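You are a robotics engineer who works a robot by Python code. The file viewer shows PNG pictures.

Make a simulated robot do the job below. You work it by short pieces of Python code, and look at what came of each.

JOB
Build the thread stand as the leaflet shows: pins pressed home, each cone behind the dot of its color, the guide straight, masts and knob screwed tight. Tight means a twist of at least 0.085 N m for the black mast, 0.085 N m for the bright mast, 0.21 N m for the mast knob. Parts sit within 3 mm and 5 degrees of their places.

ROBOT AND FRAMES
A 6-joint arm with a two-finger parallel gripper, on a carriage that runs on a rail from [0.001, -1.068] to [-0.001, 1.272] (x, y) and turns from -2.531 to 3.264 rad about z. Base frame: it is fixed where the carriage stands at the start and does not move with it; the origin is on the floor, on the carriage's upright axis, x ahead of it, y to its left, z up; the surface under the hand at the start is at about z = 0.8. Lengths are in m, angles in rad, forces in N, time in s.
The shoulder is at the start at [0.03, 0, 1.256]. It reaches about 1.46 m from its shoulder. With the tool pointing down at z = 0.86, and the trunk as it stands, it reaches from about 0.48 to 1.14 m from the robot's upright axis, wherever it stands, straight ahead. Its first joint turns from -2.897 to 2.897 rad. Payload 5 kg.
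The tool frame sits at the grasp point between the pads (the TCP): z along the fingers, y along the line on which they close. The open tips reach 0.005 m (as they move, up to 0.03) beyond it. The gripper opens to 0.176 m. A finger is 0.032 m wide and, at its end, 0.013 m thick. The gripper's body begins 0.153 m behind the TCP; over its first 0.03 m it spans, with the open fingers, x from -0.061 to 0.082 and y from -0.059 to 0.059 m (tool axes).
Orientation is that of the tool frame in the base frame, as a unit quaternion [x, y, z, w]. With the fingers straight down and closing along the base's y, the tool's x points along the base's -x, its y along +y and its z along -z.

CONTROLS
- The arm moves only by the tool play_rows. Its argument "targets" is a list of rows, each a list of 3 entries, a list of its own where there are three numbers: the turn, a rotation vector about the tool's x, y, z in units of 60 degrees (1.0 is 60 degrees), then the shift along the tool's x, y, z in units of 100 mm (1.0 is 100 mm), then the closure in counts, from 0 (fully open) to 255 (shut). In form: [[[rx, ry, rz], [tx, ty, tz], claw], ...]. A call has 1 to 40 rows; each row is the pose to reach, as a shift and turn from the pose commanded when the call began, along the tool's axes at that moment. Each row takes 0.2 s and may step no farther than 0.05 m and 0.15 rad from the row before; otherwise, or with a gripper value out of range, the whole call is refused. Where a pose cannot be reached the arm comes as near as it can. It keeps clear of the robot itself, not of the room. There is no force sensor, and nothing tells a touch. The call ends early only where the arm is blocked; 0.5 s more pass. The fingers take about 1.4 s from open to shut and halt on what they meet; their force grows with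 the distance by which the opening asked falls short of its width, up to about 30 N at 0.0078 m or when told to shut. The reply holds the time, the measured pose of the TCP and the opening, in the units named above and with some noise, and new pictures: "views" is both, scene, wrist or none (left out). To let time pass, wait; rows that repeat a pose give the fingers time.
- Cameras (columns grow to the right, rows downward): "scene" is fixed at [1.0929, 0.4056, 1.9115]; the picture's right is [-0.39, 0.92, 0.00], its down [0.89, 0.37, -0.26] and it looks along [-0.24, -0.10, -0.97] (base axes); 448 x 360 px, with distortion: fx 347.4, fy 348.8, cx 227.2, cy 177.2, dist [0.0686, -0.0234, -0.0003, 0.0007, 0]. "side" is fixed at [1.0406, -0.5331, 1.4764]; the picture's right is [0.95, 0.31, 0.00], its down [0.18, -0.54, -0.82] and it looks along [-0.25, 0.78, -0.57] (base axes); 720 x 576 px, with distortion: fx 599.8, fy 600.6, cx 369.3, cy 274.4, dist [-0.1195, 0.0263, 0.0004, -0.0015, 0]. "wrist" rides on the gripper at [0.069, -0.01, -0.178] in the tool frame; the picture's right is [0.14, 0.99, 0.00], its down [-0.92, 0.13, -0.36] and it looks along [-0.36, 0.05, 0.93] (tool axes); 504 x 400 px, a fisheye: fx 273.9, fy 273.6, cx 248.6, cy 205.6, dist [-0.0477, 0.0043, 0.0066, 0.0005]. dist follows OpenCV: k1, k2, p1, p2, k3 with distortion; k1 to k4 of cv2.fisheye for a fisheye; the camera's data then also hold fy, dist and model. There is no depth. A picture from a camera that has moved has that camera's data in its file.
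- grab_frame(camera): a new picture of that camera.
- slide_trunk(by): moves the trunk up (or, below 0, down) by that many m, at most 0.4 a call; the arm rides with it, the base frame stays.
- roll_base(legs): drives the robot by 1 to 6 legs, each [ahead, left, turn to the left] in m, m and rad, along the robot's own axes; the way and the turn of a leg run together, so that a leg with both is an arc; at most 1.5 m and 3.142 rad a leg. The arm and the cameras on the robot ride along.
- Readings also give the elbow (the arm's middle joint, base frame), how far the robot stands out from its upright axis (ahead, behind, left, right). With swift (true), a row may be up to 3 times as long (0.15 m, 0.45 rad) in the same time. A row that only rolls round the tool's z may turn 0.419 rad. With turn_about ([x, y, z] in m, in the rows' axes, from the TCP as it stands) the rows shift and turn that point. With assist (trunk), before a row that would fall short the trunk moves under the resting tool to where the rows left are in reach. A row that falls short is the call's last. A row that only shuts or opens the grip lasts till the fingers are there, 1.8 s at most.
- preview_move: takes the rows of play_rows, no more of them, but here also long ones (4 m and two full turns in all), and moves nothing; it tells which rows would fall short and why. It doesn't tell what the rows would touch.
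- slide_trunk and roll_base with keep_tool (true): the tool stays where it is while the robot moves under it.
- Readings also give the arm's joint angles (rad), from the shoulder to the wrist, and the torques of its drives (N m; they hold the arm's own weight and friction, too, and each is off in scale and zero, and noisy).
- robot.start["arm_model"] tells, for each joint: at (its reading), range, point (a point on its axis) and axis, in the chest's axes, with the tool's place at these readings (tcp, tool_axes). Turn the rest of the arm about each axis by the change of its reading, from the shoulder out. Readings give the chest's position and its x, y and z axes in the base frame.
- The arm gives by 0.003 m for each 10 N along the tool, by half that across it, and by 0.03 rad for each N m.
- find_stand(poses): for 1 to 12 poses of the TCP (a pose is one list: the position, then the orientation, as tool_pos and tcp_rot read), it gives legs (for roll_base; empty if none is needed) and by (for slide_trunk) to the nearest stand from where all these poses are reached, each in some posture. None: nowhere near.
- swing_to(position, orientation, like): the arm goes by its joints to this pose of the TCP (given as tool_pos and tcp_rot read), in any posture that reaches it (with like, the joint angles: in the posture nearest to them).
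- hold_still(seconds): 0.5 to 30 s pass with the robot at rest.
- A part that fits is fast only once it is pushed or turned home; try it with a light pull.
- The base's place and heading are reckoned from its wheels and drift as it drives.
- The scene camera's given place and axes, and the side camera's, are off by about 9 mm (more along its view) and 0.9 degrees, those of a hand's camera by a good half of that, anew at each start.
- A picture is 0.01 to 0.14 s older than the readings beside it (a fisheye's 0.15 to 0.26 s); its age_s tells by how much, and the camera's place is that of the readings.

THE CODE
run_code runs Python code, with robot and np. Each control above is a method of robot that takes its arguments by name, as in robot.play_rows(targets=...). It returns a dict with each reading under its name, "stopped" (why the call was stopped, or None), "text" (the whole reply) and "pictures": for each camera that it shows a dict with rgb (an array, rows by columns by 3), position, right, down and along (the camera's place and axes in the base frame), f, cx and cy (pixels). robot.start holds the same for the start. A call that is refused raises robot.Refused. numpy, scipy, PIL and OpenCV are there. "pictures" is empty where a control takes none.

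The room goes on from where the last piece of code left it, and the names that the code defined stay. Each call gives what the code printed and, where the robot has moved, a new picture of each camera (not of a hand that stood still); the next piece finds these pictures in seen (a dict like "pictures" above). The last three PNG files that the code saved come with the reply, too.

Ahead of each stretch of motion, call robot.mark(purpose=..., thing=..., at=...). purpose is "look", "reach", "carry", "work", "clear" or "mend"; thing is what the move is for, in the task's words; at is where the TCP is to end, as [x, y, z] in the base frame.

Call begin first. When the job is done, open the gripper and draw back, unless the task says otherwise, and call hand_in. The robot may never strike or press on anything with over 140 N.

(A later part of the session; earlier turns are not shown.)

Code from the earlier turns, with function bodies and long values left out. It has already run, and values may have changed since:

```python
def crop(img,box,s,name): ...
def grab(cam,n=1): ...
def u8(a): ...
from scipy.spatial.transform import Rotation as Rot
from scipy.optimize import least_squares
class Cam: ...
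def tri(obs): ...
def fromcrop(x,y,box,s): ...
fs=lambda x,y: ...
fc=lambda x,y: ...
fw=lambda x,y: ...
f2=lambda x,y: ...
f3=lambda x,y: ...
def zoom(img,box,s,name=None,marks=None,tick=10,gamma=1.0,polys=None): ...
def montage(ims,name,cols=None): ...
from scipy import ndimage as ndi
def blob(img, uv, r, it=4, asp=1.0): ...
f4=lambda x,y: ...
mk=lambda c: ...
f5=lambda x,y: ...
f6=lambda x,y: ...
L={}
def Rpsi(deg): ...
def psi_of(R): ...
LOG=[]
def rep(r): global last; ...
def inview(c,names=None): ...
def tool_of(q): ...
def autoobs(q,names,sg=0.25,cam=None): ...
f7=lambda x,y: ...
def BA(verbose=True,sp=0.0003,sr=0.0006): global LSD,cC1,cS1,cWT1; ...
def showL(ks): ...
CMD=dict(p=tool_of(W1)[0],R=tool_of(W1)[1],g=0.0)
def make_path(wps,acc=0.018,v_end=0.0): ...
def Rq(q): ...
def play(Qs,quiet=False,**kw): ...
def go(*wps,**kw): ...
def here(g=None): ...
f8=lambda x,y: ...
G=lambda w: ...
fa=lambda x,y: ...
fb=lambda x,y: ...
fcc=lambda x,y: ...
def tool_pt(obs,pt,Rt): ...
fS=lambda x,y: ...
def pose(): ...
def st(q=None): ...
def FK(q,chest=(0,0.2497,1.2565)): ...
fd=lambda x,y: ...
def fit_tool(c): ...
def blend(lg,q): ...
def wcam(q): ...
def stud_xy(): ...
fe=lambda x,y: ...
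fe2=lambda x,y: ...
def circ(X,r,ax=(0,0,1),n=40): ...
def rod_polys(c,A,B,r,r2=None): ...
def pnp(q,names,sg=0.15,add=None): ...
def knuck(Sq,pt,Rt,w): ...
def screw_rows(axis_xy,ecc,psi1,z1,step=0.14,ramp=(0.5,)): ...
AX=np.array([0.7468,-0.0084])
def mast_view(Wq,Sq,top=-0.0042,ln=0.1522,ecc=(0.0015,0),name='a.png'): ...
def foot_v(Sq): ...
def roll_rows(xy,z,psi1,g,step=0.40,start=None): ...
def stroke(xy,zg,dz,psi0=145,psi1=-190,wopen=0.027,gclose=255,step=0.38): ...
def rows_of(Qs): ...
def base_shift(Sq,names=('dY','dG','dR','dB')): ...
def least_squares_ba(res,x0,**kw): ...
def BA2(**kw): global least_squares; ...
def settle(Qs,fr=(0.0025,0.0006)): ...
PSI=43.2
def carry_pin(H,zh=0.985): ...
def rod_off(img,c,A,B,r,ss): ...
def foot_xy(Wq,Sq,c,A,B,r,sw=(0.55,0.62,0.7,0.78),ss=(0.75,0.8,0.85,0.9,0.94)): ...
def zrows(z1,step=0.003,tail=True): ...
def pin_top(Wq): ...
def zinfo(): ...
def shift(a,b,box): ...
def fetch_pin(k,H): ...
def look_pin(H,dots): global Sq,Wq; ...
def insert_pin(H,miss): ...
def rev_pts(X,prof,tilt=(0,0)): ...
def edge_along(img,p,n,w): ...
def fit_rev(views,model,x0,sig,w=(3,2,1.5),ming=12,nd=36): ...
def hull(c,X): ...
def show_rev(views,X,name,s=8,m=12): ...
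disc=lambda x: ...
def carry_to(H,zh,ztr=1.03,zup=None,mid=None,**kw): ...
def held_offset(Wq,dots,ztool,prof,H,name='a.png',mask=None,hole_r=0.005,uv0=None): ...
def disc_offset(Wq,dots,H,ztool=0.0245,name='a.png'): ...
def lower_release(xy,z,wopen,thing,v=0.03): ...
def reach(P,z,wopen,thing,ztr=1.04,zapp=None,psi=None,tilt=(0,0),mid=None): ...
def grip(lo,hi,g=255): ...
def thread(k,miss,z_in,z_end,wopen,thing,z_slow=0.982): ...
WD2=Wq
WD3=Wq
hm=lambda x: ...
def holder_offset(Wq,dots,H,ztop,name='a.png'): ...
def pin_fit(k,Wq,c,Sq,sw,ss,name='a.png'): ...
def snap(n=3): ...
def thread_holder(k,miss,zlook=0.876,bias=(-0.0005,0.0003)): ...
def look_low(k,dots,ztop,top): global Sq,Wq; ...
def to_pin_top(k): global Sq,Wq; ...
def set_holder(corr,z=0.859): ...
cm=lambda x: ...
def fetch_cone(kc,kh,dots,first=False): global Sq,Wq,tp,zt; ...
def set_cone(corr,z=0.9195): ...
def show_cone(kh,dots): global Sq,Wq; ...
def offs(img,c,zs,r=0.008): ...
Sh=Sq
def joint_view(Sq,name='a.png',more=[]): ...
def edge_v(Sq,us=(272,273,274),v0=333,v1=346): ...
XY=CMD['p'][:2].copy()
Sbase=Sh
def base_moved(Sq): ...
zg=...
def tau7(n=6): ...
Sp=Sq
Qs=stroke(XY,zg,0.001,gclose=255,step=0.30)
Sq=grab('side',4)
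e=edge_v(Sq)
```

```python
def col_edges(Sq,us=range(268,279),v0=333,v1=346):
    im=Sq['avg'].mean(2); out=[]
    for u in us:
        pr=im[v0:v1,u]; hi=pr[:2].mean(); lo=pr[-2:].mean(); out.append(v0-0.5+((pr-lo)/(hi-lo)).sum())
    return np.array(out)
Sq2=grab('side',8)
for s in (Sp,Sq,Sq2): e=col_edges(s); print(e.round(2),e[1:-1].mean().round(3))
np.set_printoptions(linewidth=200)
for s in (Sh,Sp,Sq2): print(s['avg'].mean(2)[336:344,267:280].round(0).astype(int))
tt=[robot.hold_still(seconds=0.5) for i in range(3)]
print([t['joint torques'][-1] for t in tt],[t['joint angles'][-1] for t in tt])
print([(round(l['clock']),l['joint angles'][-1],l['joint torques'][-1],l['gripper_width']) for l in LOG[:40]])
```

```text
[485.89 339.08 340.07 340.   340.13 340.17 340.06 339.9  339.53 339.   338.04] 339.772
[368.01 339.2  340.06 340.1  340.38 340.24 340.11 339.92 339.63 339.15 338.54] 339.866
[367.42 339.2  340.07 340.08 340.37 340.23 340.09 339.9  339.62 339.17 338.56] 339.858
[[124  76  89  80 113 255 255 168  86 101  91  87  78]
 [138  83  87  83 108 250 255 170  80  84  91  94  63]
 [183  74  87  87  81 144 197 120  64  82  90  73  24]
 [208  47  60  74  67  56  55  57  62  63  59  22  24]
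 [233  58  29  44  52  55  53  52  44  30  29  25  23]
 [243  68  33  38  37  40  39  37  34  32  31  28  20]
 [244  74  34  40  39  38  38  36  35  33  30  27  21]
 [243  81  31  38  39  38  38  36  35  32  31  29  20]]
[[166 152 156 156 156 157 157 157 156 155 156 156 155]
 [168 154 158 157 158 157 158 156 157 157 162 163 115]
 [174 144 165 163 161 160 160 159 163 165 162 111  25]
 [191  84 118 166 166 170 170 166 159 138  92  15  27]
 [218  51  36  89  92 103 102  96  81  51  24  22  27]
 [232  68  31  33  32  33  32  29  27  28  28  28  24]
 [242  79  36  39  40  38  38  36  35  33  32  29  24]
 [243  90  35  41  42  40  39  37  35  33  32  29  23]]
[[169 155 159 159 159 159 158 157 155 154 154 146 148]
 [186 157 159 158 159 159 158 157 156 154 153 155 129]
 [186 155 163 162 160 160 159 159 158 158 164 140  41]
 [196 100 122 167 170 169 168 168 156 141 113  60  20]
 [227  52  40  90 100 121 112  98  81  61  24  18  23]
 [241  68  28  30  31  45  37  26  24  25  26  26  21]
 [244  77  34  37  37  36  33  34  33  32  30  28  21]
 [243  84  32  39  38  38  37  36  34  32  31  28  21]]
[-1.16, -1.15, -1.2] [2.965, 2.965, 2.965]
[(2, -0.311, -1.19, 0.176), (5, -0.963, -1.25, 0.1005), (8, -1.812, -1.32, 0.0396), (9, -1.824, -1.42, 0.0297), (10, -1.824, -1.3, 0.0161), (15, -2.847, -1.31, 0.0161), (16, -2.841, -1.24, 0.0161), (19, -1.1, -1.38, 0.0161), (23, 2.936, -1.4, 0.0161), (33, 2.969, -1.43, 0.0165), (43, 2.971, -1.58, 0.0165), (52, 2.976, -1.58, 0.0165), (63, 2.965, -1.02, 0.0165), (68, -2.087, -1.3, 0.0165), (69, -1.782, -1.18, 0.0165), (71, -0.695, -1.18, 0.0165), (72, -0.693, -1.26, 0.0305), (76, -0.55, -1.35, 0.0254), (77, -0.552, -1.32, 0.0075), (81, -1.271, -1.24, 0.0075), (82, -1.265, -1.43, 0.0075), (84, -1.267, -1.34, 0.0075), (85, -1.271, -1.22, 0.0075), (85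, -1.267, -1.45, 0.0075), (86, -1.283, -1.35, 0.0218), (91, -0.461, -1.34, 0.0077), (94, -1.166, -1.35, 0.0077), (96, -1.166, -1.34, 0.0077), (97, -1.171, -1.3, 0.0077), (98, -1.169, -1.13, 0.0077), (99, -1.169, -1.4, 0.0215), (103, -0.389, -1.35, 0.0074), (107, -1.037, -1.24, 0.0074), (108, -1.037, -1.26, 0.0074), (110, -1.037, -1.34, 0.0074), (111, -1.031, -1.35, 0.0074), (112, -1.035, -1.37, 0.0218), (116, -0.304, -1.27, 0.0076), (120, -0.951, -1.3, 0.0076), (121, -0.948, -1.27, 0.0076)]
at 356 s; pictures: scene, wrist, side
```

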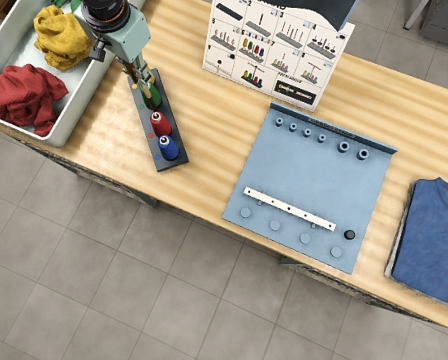

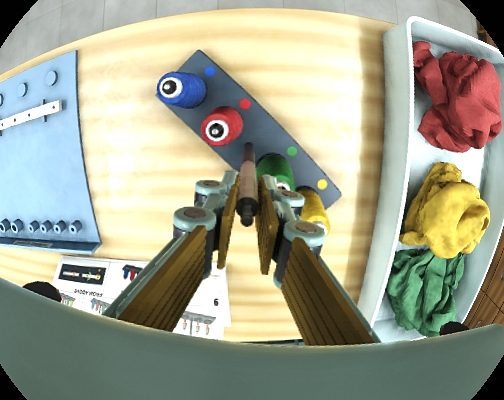

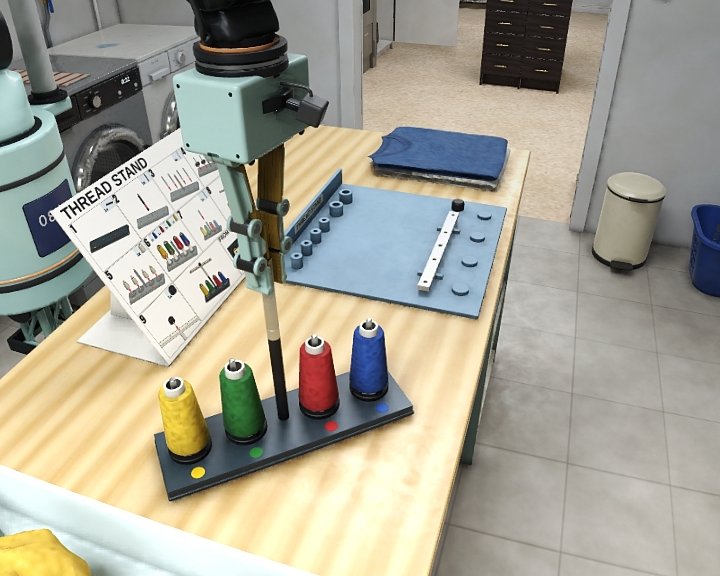

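```python
print({k:L[k].round(4).tolist() for k in L if k[0]=='g'})
Cq=grab('scene',4)
g0,g2,g4=[L[k] for k in ('g0','g2','g4')]
d=g4-g0; print('guide dir',np.degrees(np.arctan2(d[1],d[0])),np.linalg.norm(d))
def guide_polys(c,ctr,ang,hl=0.145,hw=0.01,th=0.008,R=None):
    if R is None: R=Rot.from_euler('z',ang,degrees=True).as_matrix()
    out=[]; s=np.linspace(0,1,12)[:,None]
    for z in (0,-th):
        cs=[ctr+R@np.array([a*hl,b*hw,z]) for a,b in((1,1),(1,-1),(-1,-1),(-1,1),(1,1))]
        out.append(c.proj(np.vstack([cs[i]+(cs[i+1]-cs[i])*s for i in range(4)])))
    for x in (-0.135,-0.055,0,0.055,0.135): out.append(c.proj(circ(ctr+R@np.array([x,0,0]),0.0037,R[:,2])))
    return out
u,v=cS1.proj(g2[None])[0]
montage([zoom(Sq2['avg'],(u-35,v-55,u+35,v+55),8,None,polys=guide_polys(cS1,g2,90)),zoom(Sq2['avg'],(u-35,v-55,u+35,v+55),8,None)],'a.png')
c=wcam(WD2); u,v=c.proj(g2[None])[0]; print(u,v,WD2['T'][0])
montage([zoom(WD2['avg'],(u-150,v-60,u+150,v+60),4,None,polys=guide_polys(c,g2,90)),],'b.png')
c=wcam(WD3); u,v=c.proj(g4[None])[0]; print(u,v,WD3['T'][0])
zoom(WD3['avg'],(0,0,504,400),2.5,'c.png',polys=guide_polys(c,g2,90),tick=50)
```

```text
{'g0': [0.8651, 0.372, 0.8233], 'g1': [0.8648, 0.452, 0.8234], 'g2': [0.8649, 0.5069, 0.8234], 'g3': [0.8647, 0.5619, 0.8234], 'g4': [0.8648, 0.6422, 0.8234]}
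guide dir 90.06251415433327 0.2702218310594659
246.6820636680572 62.80521959024611 [0.9287 0.5871 0.8442]
303.9882395054287 82.85861705787664 [0.9286 0.7333 0.8698]
at 356 s; pictures: a.png, b.png, c.png
```

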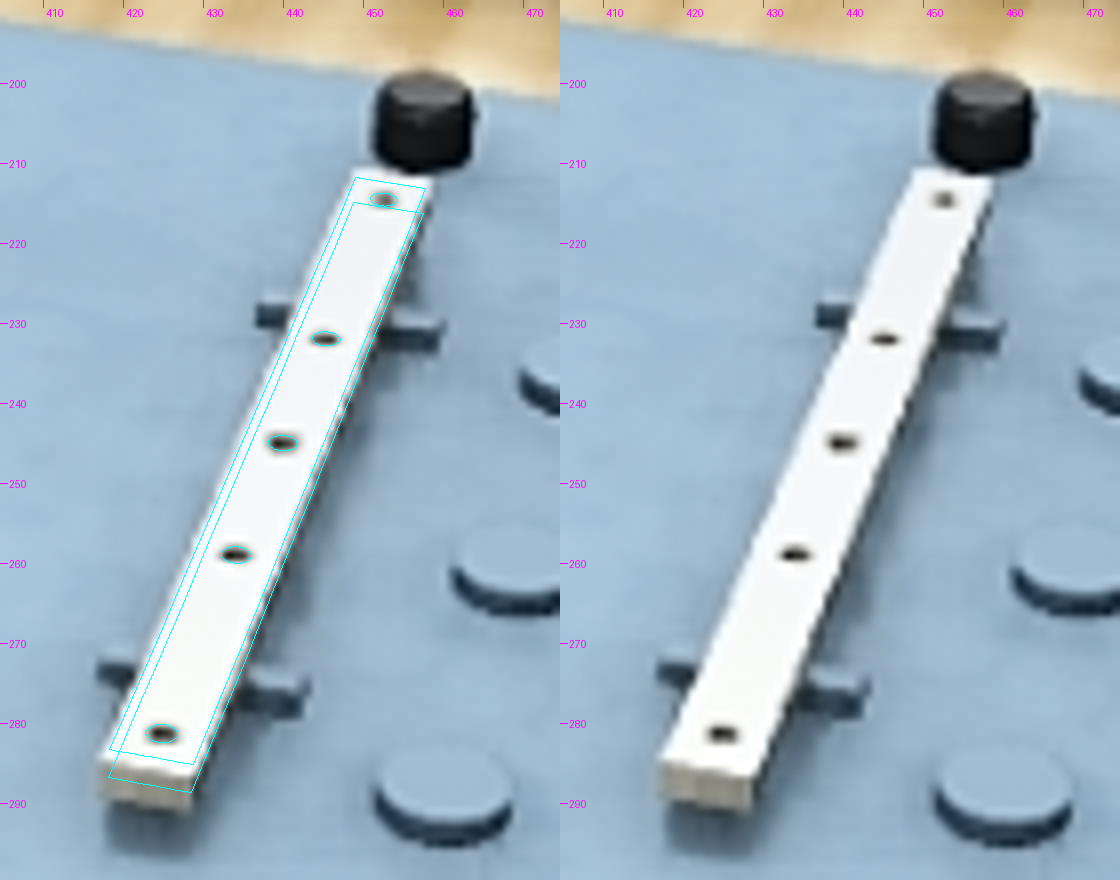

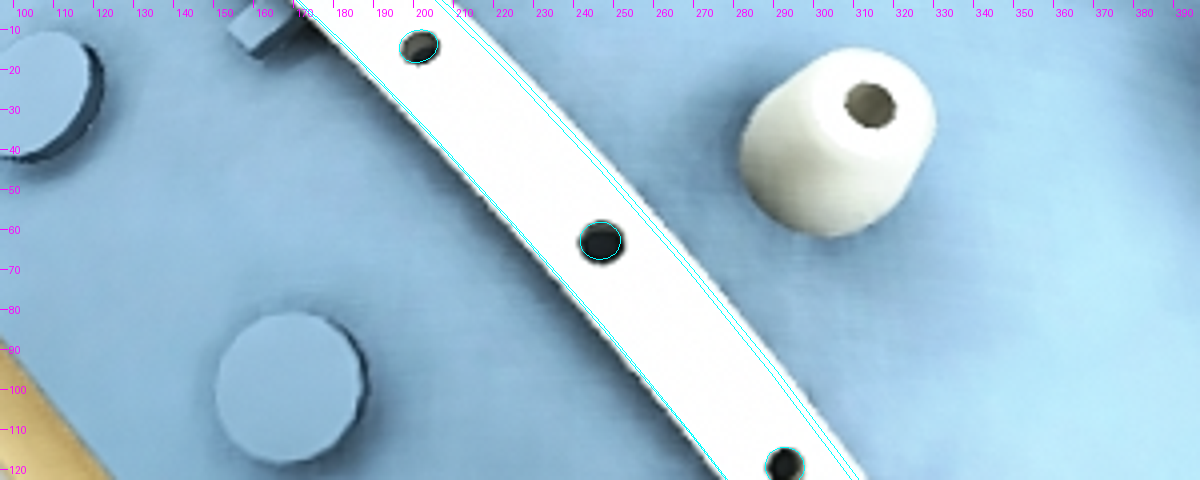

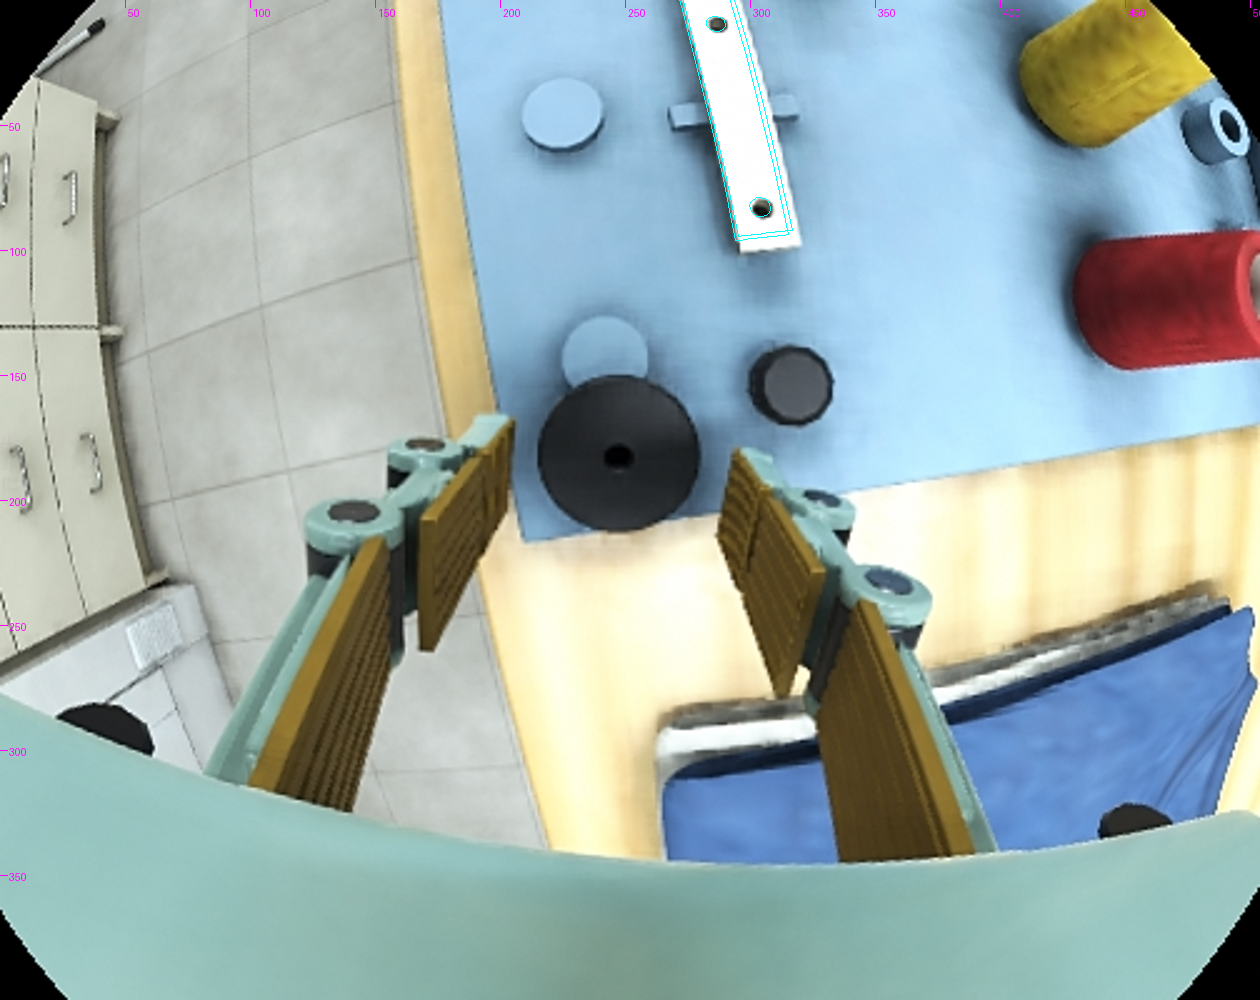

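```python
robot.mark(purpose='clear',thing='bright mast',at=[XY[0],XY[1],1.16])
T=np.array([0.8648-0.0005,0.5069+0.0008,0.840])
play([here(G(0.030))],quiet=True)
Qs=make_path([dict(p=[XY[0],XY[1],1.175],g=G(0.036),r=0.025),dict(p=[0.80,0.16,1.15],psi=-160,r=0.08),dict(p=[T[0],T[1],0.92],psi=-90,g=G(0.042),r=0.055),dict(p=T+[0,0,0.022],v=0.035,r=0.002),dict(p=T,v=0.008)])
print(Qs[:,:4].round(3))
k=int(np.argmax(Qs[:,1]>0.0))
print(robot.preview_move(targets=rows_of(Qs))['text'][:200])
robot.mark(purpose='reach',thing='guide',at=T.tolist())
play(Qs); zinfo()
Wq=snap(3); Sq=grab('side',4); c=wcam(Wq)
zoom(Wq['avg'],(170,60,330,280),4,'a.png',polys=guide_polys(c,g2,90,0.15,0.012,0.01))
u,v=cS1.proj(g2[None])[0]
montage([zoom(Sq['avg'],(u-35,v-55,u+35,v+55),8,None),zoom(Sq['avg'],(235,215,305,345),6.7,None,polys=rod_polys(cS1,np.r_[AX,1.0875],np.r_[AX,0.9675],0.008)+rod_polys(cS1,np.r_[AX,1.1115],np.r_[AX,1.0875],0.0033))],'b.png')
```

```text
[[ 0.746 -0.007  1.097 -3.316]
 [ 0.746 -0.007  1.132 -3.316]
 [ 0.751  0.007  1.172 -3.272]
 [ 0.765  0.051  1.166 -3.133]
 [ 0.779  0.095  1.16  -2.995]
 [ 0.792  0.139  1.149 -2.855]
 [ 0.803  0.181  1.132 -2.714]
 [ 0.811  0.222  1.109 -2.576]
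 [ 0.819  0.26   1.084 -2.44 ]
 [ 0.826  0.299  1.058 -2.304]
 [ 0.833  0.338  1.032 -2.168]
 [ 0.84   0.376  1.007 -2.032]
 [ 0.847  0.415  0.981 -1.896]
 [ 0.854  0.454  0.956 -1.76 ]
 [ 0.861  0.49   0.927 -1.632]
 [ 0.864  0.508  0.89  -1.571]
 [ 0.864  0.508  0.865 -1.571]
 [ 0.864  0.508  0.856 -1.571]
 [ 0.864  0.508  0.848 -1.571]
 [ 0.864  0.508  0.84  -1.571]]
every row is in reach
20 rows; cmd [0.8643 0.5077 0.84  ] psi -90.0
t 361.0 stop None pos [0.864, 0.5073, 0.839] psi -89.84 zax [-0.0014 -0.0014 -1.    ] w 0.0411
   q [-0.298, 1.042, 0.0, 1.536, -0.003, 0.567, 1.871] tau [3.61, -63.35, 2.56, -12.75, 0.23, 0.01, -1.41] chest [0.0003, 0.2506, 1.2571]
   FK [0.8635 0.5051 0.8387] z err FK -1.3 read -1.0
act [0.8633 0.5065 0.8391] err mm [-1.  -1.2 -0.9] rot err mrad [-2.2  2.8  2.1]
at 361 s; pictures: scene, wrist, side, a.png, b.png
```

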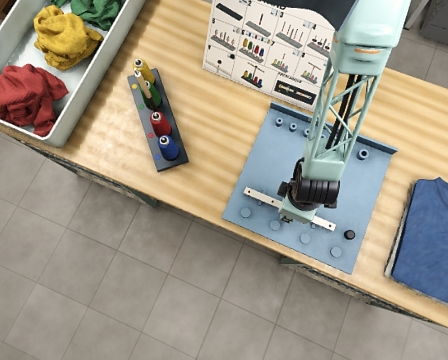

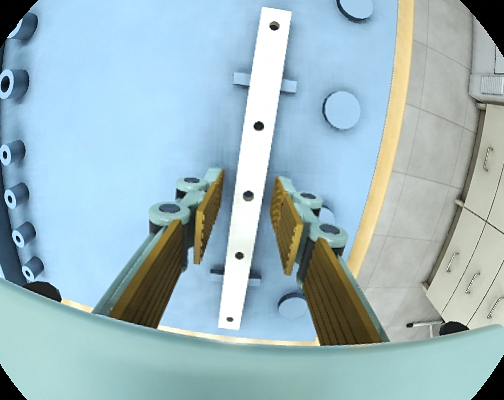

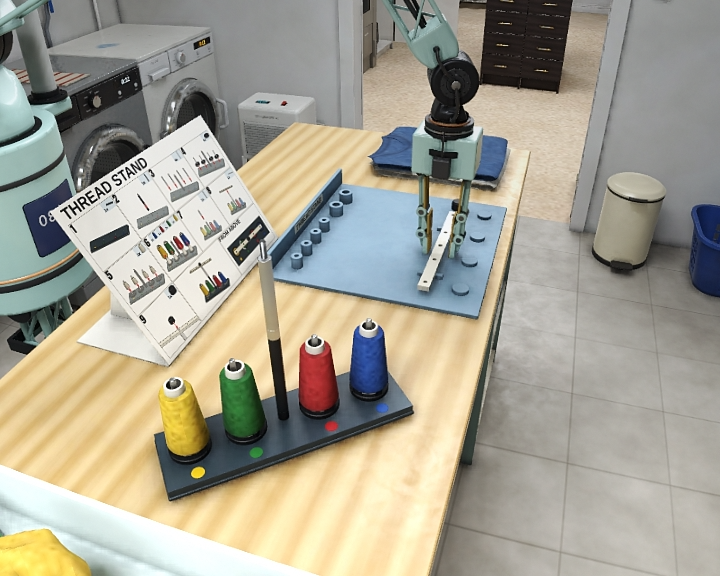

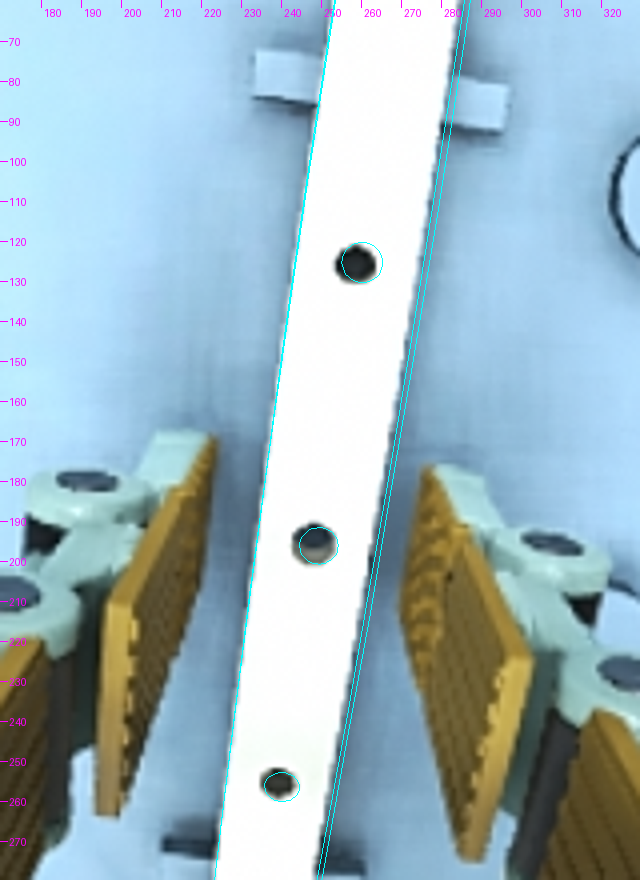

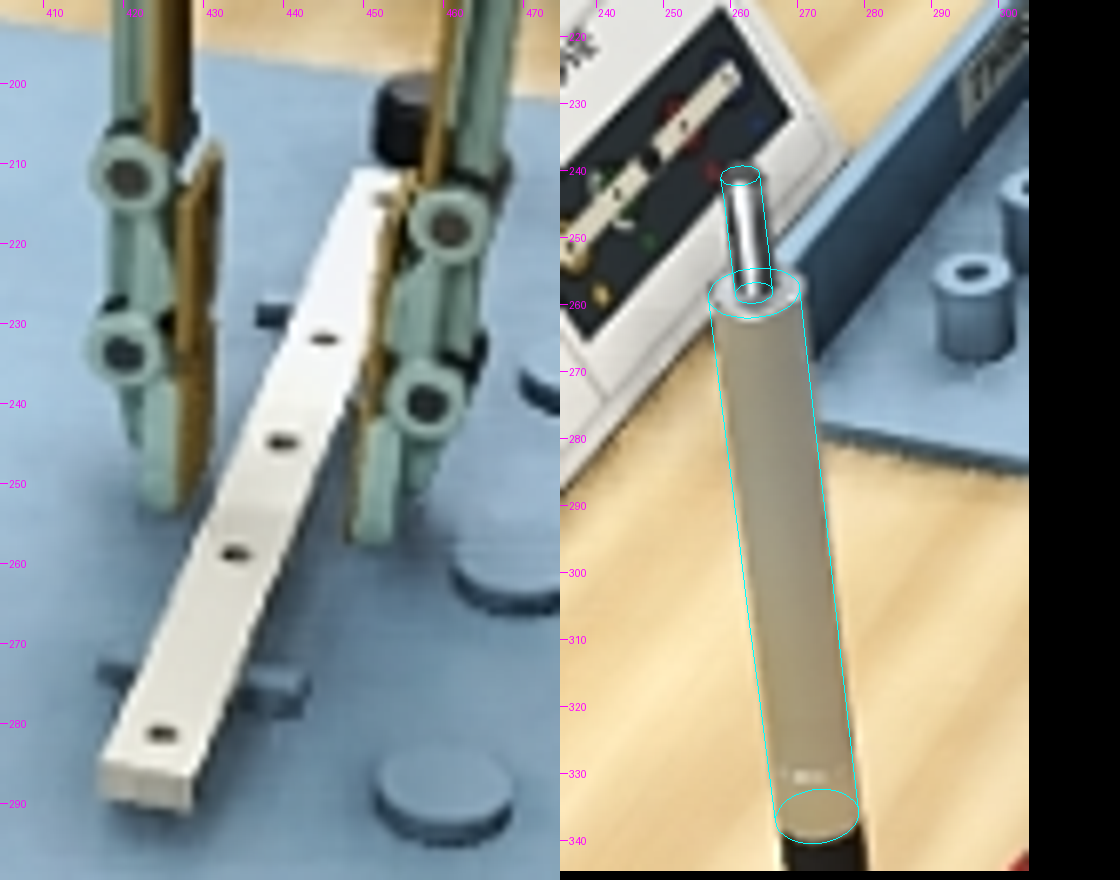

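```python
Cq=grab('scene',4); Smast,Cmast=Sq,Cq
Av=np.r_[AX,1.09];Bv=np.r_[AX,0.92]
def offs(img,c,zs,r=0.008):
    o,n=rod_off(img,c,Av,Bv,r,[(1.09-z)/0.17 for z in zs]); return (o*1000).round(2).tolist(),n.round(2)
print('side bright',offs(Sq['avg'],cS1,[1.075,1.06,1.04,1.025,1.012,1.0,0.99]))
u,v=cC1.proj(np.r_[AX,1.09][None])[0]
pl=rod_polys(cC1,np.r_[AX,1.0875],np.r_[AX,0.9675],0.008)+rod_polys(cC1,np.r_[AX,1.1115],np.r_[AX,1.0875],0.0033)
montage([zoom(Cq['avg'],(u-15,v-15,u+15,v+25),20,None,polys=pl,gamma=0.7,tick=5),zoom(Cq['avg'],(u-15,v-15,u+15,v+25),20,None,gamma=0.7,tick=5)],'a.png')
grip(0.018,0.026)
robot.mark(purpose='carry',thing='guide',at=[AX[0],AX[1],1.114])
x,y,z=CMD['p']; H=AX+[-0.0003,0.0009]
Qs=settle(make_path([dict(p=[x,y,z+0.012],v=0.012,r=0.002),dict(p=[x,y,0.96],r=0.06),dict(p=[0.80,0.22,1.17],psi=-120,r=0.08),dict(p=[H[0],H[1],1.172],psi=PSI-180,r=0.018),dict(p=[H[0],H[1],1.146],v=0.015)]))
print(Qs[:,:4].round(3))
play(Qs); Wq=snap(3); Sq=grab('side',4); Cq=grab('scene',4)
```

```text
side bright ([[-0.72, 15.87], [-0.72, 16.53], [-0.63, 15.87], [-0.52, 16.0], [-0.5, 16.09], [-0.54, 16.26], [-0.63, 16.32]], array([-0.87, -0.49, -0.  ]))
1 rows; cmd [0.8643 0.5077 0.84  ] psi -90.0
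t 361.7 stop None pos [0.8638, 0.5073, 0.8391] psi -89.84 zax [-0.0014 -0.0014 -1.    ] w 0.0222
   q [-0.298, 1.042, 0.0, 1.534, -0.003, 0.567, 1.871] tau [4.02, -62.01, 2.73, -12.95, 0.21, -0.14, -1.27] chest [0.0, 0.2506, 1.2571]
[[ 0.864  0.508  0.851 -1.571]
 [ 0.864  0.508  0.872 -1.571]
 [ 0.864  0.508  0.91  -1.571]
 [ 0.862  0.497  0.953 -1.591]
 [ 0.856  0.469  0.988 -1.641]
 [ 0.848  0.434  1.014 -1.706]
 [ 0.84   0.398  1.04  -1.771]
 [ 0.832  0.362  1.066 -1.836]
 [ 0.824  0.326  1.092 -1.901]
 [ 0.816  0.291  1.118 -1.966]
 [ 0.807  0.254  1.142 -2.031]
 [ 0.798  0.213  1.16  -2.095]
 [ 0.788  0.17   1.169 -2.157]
 [ 0.778  0.127  1.171 -2.215]
 [ 0.768  0.083  1.171 -2.271]
 [ 0.757  0.039  1.172 -2.327]
 [ 0.749  0.003  1.171 -2.374]
 [ 0.746 -0.008  1.157 -2.388]
 [ 0.746 -0.008  1.148 -2.388]
 [ 0.746 -0.008  1.147 -2.388]
 [ 0.746 -0.008  1.146 -2.388]]
21 rows; cmd [ 0.7465 -0.0075  1.146 ] psi -136.8
t 366.1 stop None pos [0.7471, -0.008, 1.1459] psi -136.82 zax [-0.0007  0.0019 -1.    ] w 0.0222
   q [0.346, 0.579, 0.0, 1.763, 0.002, 0.801, 2.042] tau [3.92, -49.21, 2.2, -15.3, 0.21, 0.03, -1.36] chest [0.0001, 0.2506, 1.2571]
act [ 0.7469 -0.0081  1.1467] err mm [ 0.4 -0.6  0.7] rot err mrad [ 1.8  1.5 -1.2]
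at 366 s; pictures: scene, wrist, side, a.png
```

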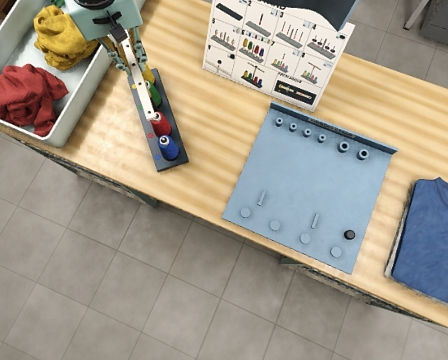

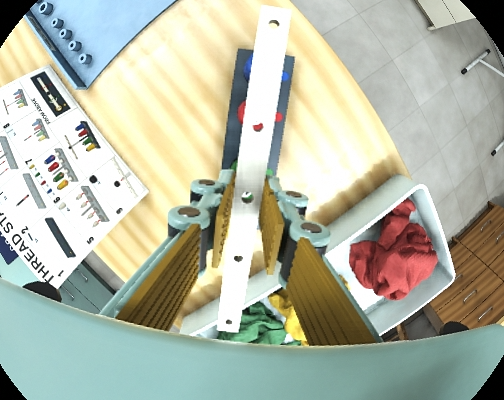

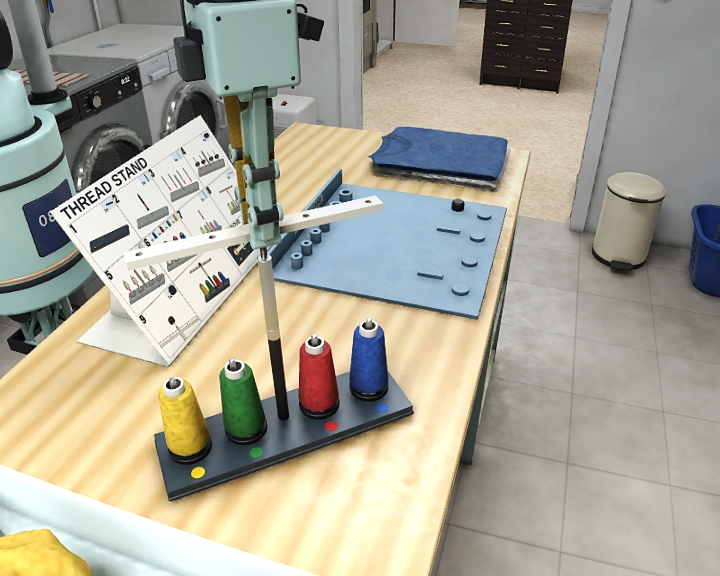

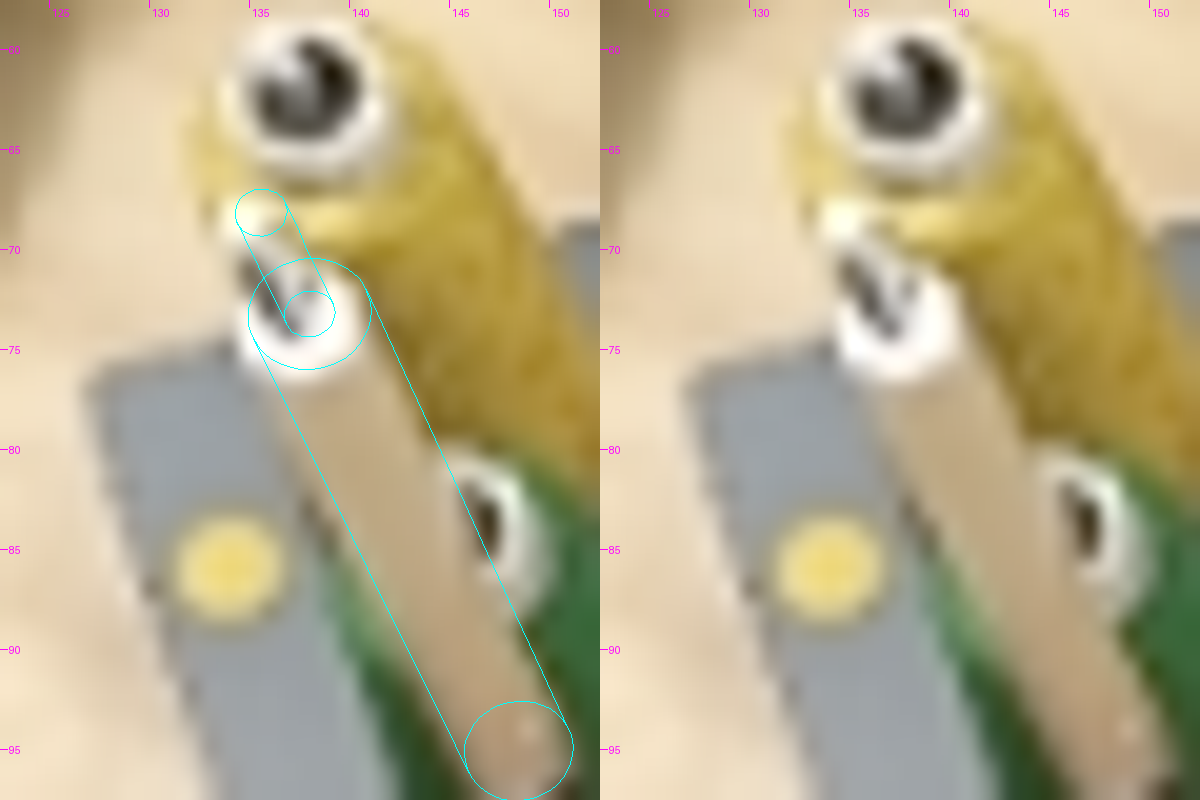

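```python
GX=np.array([-0.135,-0.055,0,0.055,0.135])
def dark_blob(img,uv,r):
    u,v=uv
    for it in range(4):
        x0,y0=int(round(u))-r-1,int(round(v))-r-1; a=img[y0:y0+2*r+3,x0:x0+2*r+3].min(2); yy,xx=np.mgrid[y0:y0+2*r+3,x0:x0+2*r+3]
        d=np.hypot(xx-u,yy-v); bg=np.percentile(a[d<=r],80); w=np.clip((bg*0.93-a)/(bg*0.25),0,1)*(d<=r); u,v=(w*xx).sum()/w.sum(),(w*yy).sum()/w.sum()
    return np.array([u,v])
p,R=Wq['T']
Xt=np.c_[GX,np.zeros(5),np.full(5,0.0157)]
uv0=cWT1.proj(Xt); uvw=np.array([dark_blob(Wq['avg'],uv,r) for uv,r in zip(uv0,(5,7,9,9,8))]); print((uvw-uv0).round(2))
def gp(x): return Rot.from_rotvec([0,x[3],x[4]]).apply(np.c_[GX,np.zeros(5),np.zeros(5)])+x[:3]
s=least_squares(lambda x:(cWT1.proj(gp(x))-uvw).ravel(),[0,0,0.0157,0,0],x_scale=0.001); print('in hand',(s.x*1000).round(2),s.fun.round(2))
GW=(R@gp(s.x).T).T+p; print(GW.round(4)); d=GW[4]-GW[0]; print('dir',np.degrees(np.arctan2(d[1],d[0])))
uvs0=cS1.proj(GW); uvs=np.array([dark_blob(Sq['avg'],uvs0[i],4) for i in (0,1,3,4)]); print('side',(uvs-uvs0[[0,1,3,4]]).round(2))
uvc0=cC1.proj(GW); uvc=np.array([dark_blob(Cq['avg'],uvc0[i],3) for i in (3,4)]); print('scene',(uvc-uvc0[[3,4]]).round(2))
zoom(Wq['avg'],(225,110,285,270),6,'a.png',marks=list(uvw))
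zoom(Sq['avg'],(120,185,395,280),5,'b.png',marks=list(uvs0))
zoom(Cq['avg'],(110,30,175,125),9,'c.png',marks=list(uvc0))
```

```text
[[-0.56  0.59]
 [-0.4   1.46]
 [ 4.01  2.11]
 [ 0.07  1.63]
 [ 0.71 -0.86]]
in hand [-0.69  0.65 13.45 15.13  0.65] [ 1.04  0.05  0.96  0.17 -3.32 -0.18  0.87 -0.23  0.69  0.23]
[[ 0.6482 -0.1012  1.1311]
 [ 0.7066 -0.0466  1.1324]
 [ 0.7468 -0.009   1.1332]
 [ 0.787   0.0285  1.134 ]
 [ 0.8454  0.0832  1.1353]]
dir 43.09471890561006
side [[ 0.26 -0.59]
 [ 0.16  0.36]
 [ 0.57  1.5 ]
 [ 0.45  2.1 ]]
scene [[0.15 1.13]
 [0.29 1.4 ]]
at 366 s; pictures: a.png, b.png, c.png
```

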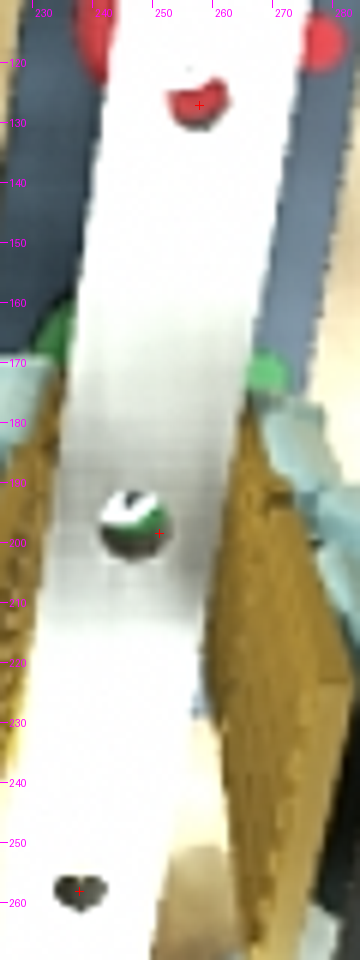

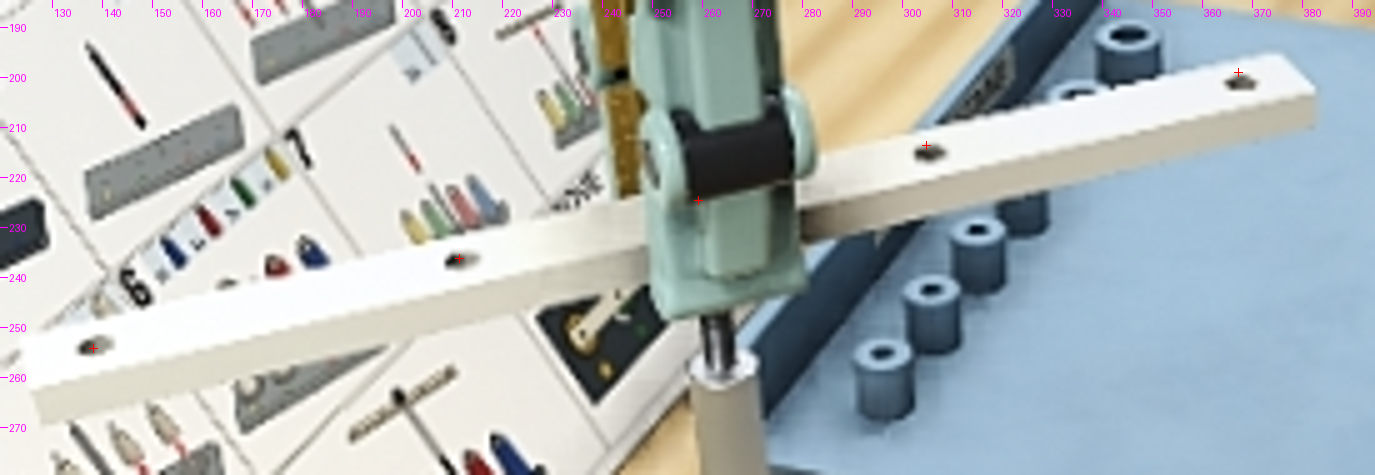

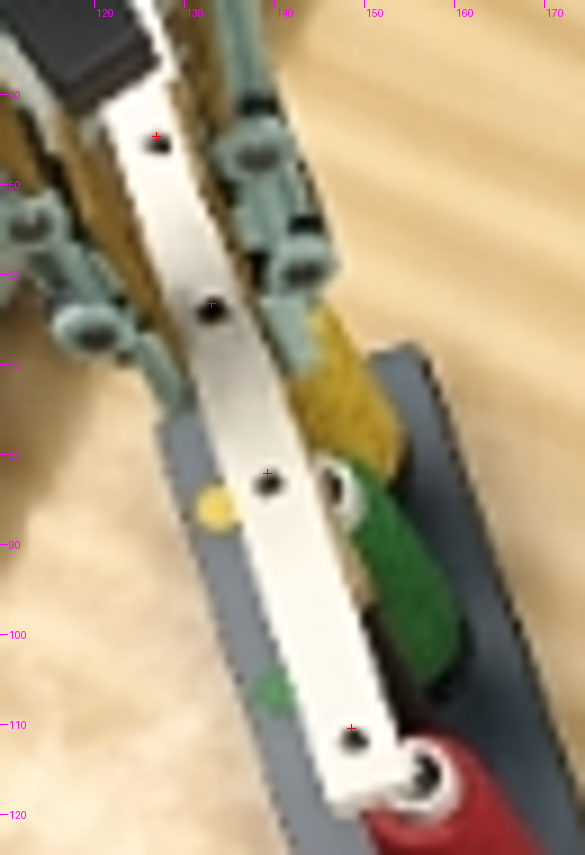

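```python
uvc=np.array([dark_blob(Cq['avg'],uvc0[i]+[0,1],2) for i in (1,2,3,4)])
def gw(x): return Rot.from_euler('z',np.radians(PSI)+x[4]).apply(Rot.from_euler('y',x[3]).apply(np.c_[GX,np.zeros(5),np.zeros(5)]))+x[:3]
s=least_squares(lambda x:np.r_[(cS1.proj(gw(x)[[0,1,3,4]])-uvs).ravel(),(cC1.proj(gw(x)[1:])-uvc).ravel()],[AX[0],AX[1],1.131,0,0],x_scale=0.001)
print('guide (fixed cams)',s.x[:3].round(4),'pitch,yaw deg',np.degrees(s.x[3:]).round(2),s.fun.round(2))
# mast shoulder in the same cameras
def bright_blob(img,uv,r,th):
    u,v=uv
    for it in range(4):
        x0,y0=int(round(u))-r-1,int(round(v))-r-1; a=img[y0:y0+2*r+3,x0:x0+2*r+3].min(2); yy,xx=np.mgrid[y0:y0+2*r+3,x0:x0+2*r+3]
        w=np.clip((a-th)/30,0,1)*(np.hypot(xx-u,yy-v)<=r); u,v=(w*xx).sum()/w.sum(),(w*yy).sum()/w.sum()
    return np.array([u,v])
mc=np.array([137.4,73.7]); ms=cS1.proj(np.r_[AX+0.00072*np.array([0.87,0.49]),1.0875][None])[0]
s2=least_squares(lambda x:np.r_[cS1.proj(x[None])[0]-ms,cC1.proj(x[None])[0]-mc],np.r_[AX,1.0875]); print('shoulder (fixed cams)',s2.x.round(4),s2.fun.round(2))
print('wrist: hole',(R@cWT1.onz(np.array([246.8,197.0]),0.0157)+p).round(4), cWT1.onz(np.array([246.8,197.0]),0.0157).round(4))
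u,v=cC1.proj(s2.x[None])[0]
pl=rod_polys(cC1,s2.x,s2.x-[0,0,0.12],0.008)+rod_polys(cC1,s2.x+[0,0,0.024],s2.x,0.0033)
u2,v2=cS1.proj(s2.x[None])[0]
pl2=rod_polys(cS1,s2.x,s2.x-[0,0,0.12],0.008)+rod_polys(cS1,s2.x+[0,0,0.024],s2.x,0.0033)
montage([zoom(Cmast['avg'],(u-12,v-12,u+12,v+22),22,None,polys=pl,tick=5),zoom(Smast['avg'],(u2-15,v2-25,u2+15,v2+17),18,None,polys=pl2,tick=5)],'a.png')
```

```text
guide (fixed cams) [ 0.7473 -0.0087  1.1319] pitch,yaw deg [-0.13 -0.21] [ 0.15  0.06  0.41  0.01  0.05  0.03  0.1   0.23  0.07 -0.41  0.09 -0.39  0.06 -0.45 -0.02 -0.41]
shoulder (fixed cams) [ 0.7482 -0.0091  1.0882] [ 0.12  0.06  0.06 -0.28]
wrist: hole [ 0.7463 -0.0083  1.131 ] [-0.0005 -0.0002  0.0157]
at 366 s; pictures: a.png
```

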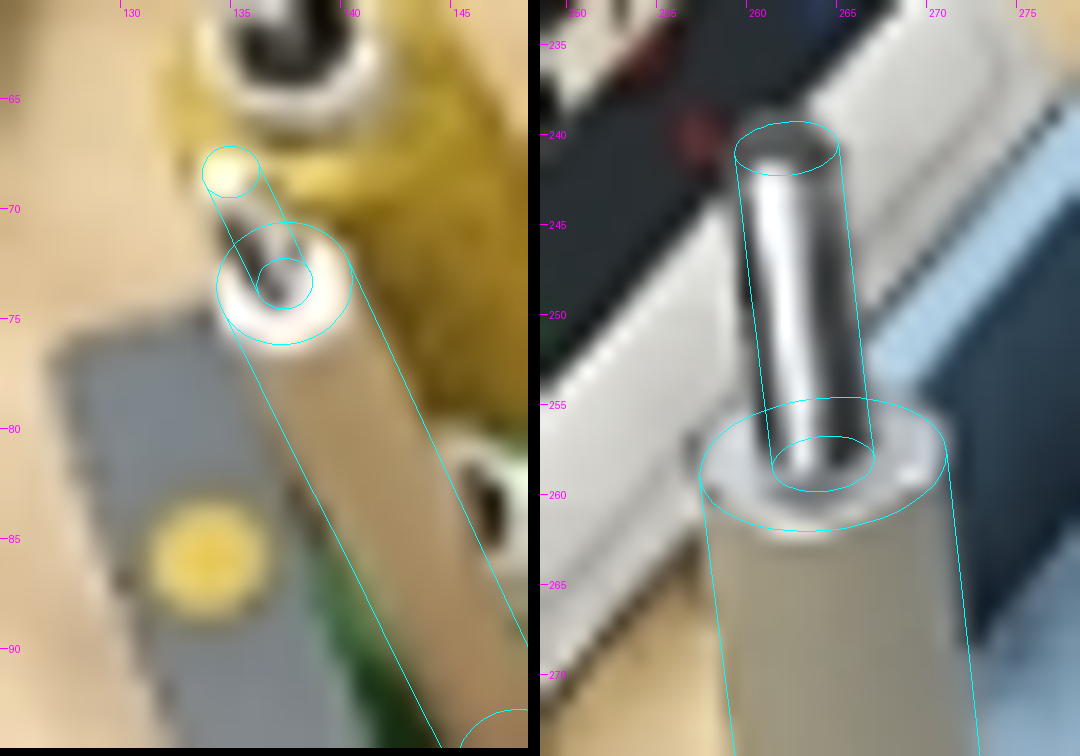

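```python
H=CMD['p'][:2]+[0.0007,-0.0002]
play(make_path([dict(p=[H[0],H[1],1.140],v=0.005,r=0.001),dict(p=[H[0],H[1],1.1315],v=0.003)]),quiet=True); zinfo()
ze=FK(LOG[-1]['joint angles'])[0][2]-CMD['p'][2]
if ze<0.002:
    play(make_path([dict(p=[H[0],H[1],1.118],v=0.006,r=0.001),dict(p=[H[0],H[1],1.1118],v=0.003)])); zinfo()
Wq=snap(3); Sq=grab('side',4); Cq=grab('scene',4)
def guide_fit(Sq,Cq,z0,si=(0,1,3,4),ci=(1,3,4),yaw=0):
    G0=gw(np.array([0.748,-0.009,z0,0,np.radians(yaw)])); a=cS1.proj(G0); b=cC1.proj(G0)
    uvs=np.array([dark_blob(Sq['avg'],a[i],4) for i in si]); uvc=np.array([dark_blob(Cq['avg'],b[i],2) for i in ci]).reshape(-1,2)
    s=least_squares(lambda x:np.r_[(cS1.proj(gw(x)[list(si)])-uvs).ravel(),(cC1.proj(gw(x))[list(ci)]-uvc).ravel(),(x[:2]-[0.748,-0.009])/0.01],[AX[0],AX[1],z0,0,0],x_scale=0.001)
    print('guide',s.x[:3].round(4),'pitch,yaw deg',np.degrees(s.x[3:]).round(2),'res',np.abs(s.fun).max().round(2)); return s.x
gx=guide_fit(Sq,Cq,CMD['p'][2]-0.0135)
zoom(Sq['avg'],(120,205,395,310),5,'b.png',marks=list(cS1.proj(gw(gx))))
zoom(Wq['avg'],(215,160,285,240),8,'a.png')
```

```text
FK [ 0.7475 -0.009   1.1307] z err FK -0.8 read 0.6
5 rows; cmd [ 0.7472 -0.0077  1.1118] psi -136.8
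t 368.5 stop None pos [0.7478, -0.0079, 1.1134] psi -136.82 zax [ 0.  0. -1.] w 0.0222
   q [0.346, 0.614, 0.0, 1.782, 0.002, 0.747, 2.044] tau [4.43, -46.17, 2.42, -14.17, 0.17, -0.28, -1.38] chest [-0.0001, 0.2507, 1.2572]
   FK [ 0.7477 -0.0086  1.1134] z err FK 1.6 read 1.6
act [ 0.7475 -0.0081  1.1136] err mm [ 0.3 -0.4  1.8] rot err mrad [ 1.6  0.7 -1.6]
guide [ 0.7485 -0.0083  1.0989] pitch,yaw deg [-0.21 -0.21] res 0.59
at 369 s; pictures: scene, wrist, side, b.png, a.png
```

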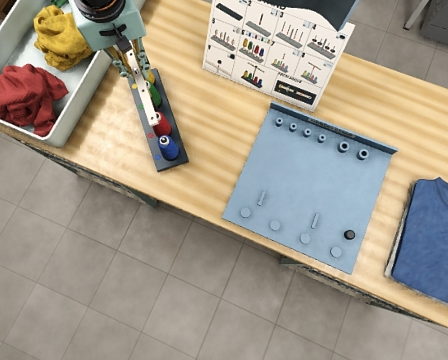

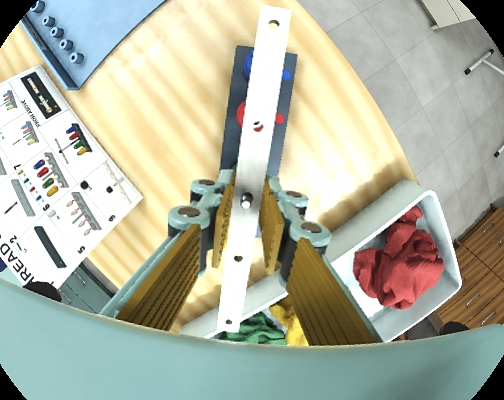

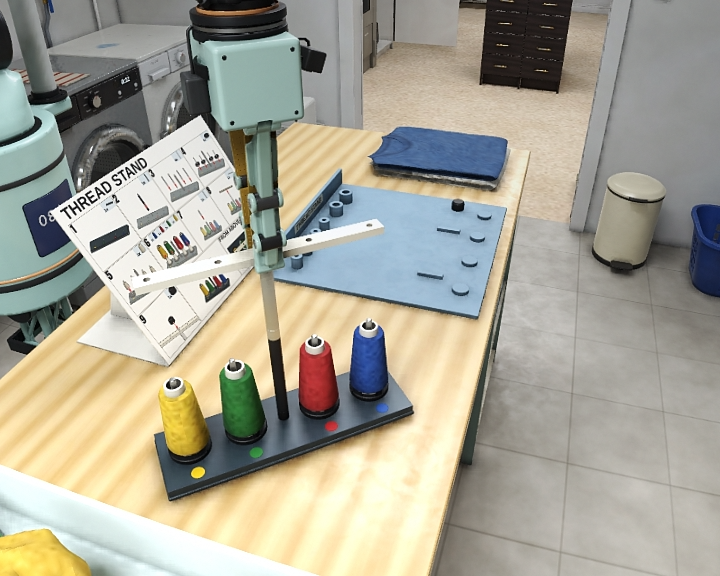

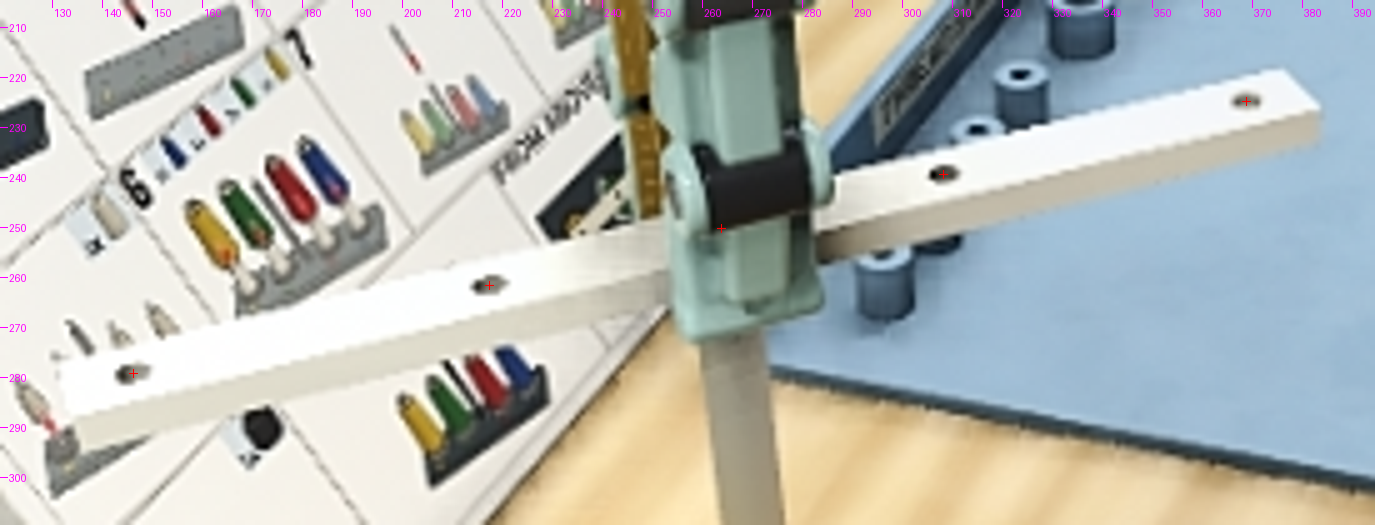

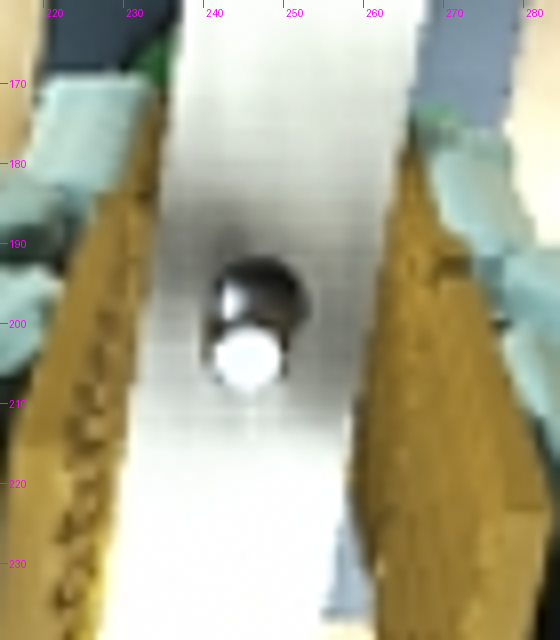

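```python
c=wcam(WD3); K=np.array([0.8643,0.7073,0.824])
# top view of the knob, resampled onto the plane of its top
def ortho(img,c,ctr,h=0.022,n=440):
    g=np.linspace(-h,h,n); X,Y=np.meshgrid(g,-g); P=np.c_[X.ravel(),Y.ravel(),np.zeros(n*n)]+ctr; uv=c.proj(P)
    return np.stack([ndi.map_coordinates(img[...,k],[uv[:,1],uv[:,0]],order=3).reshape(n,n) for k in range(3)],2)
o=ortho(WD3['avg'],c,K)
u,v=cS1.proj(K[None])[0]
pl=rod_polys(cS1,K,K-[0,0,0.0195],0.014)
montage([zoom(o,(0,0,440,440),1.5,None,tick=50,gamma=0.6),zoom(Sq['avg'],(u-14,v-10,u+14,v+18),20,None,polys=pl,tick=5,gamma=0.6)],'a.png')
th=np.radians(np.arange(0,360,2)); rr=np.arange(0.009,0.020,0.00005); E=[]
for t in th:
    uv=c.proj(K+np.c_[rr*np.cos(t),rr*np.sin(t),0*rr]); pr=ndi.map_coordinates(WD3['avg'].mean(2),[uv[:,1],uv[:,0]],order=3); i=np.argmax(pr>110); E.append(rr[i])
E=np.array(E); print((E[::5]*1000).round(1))
for n in (1,2,6,8,10,12,14,16): z=(E*np.exp(1j*n*th)).mean()*2; print(n,round(abs(z)*1000,3),round(np.degrees(np.angle(z))/n,1))
print(E.mean())
```

```text
[17.8 17.1 16.9 16.5 15.8 15.5 15.3 14.7 14.4 14.9 14.6 14.5 14.8 14.4 14.2 14.5 14.3 14.  14.6 14.2 14.1 14.4 14.  14.2 14.5 13.9 14.  14.5 14.5 15.6 15.5 16.4 16.9 17.6 17.4 17.3]
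1 1.455 -1.5
2 0.752 -11.8
6 0.042 -26.0
8 0.07 10.4
10 0.011 16.3
12 0.18 -0.3
14 0.054 0.4
16 0.06 -2.4
0.015208611111111076
at 369 s; pictures: a.png
```

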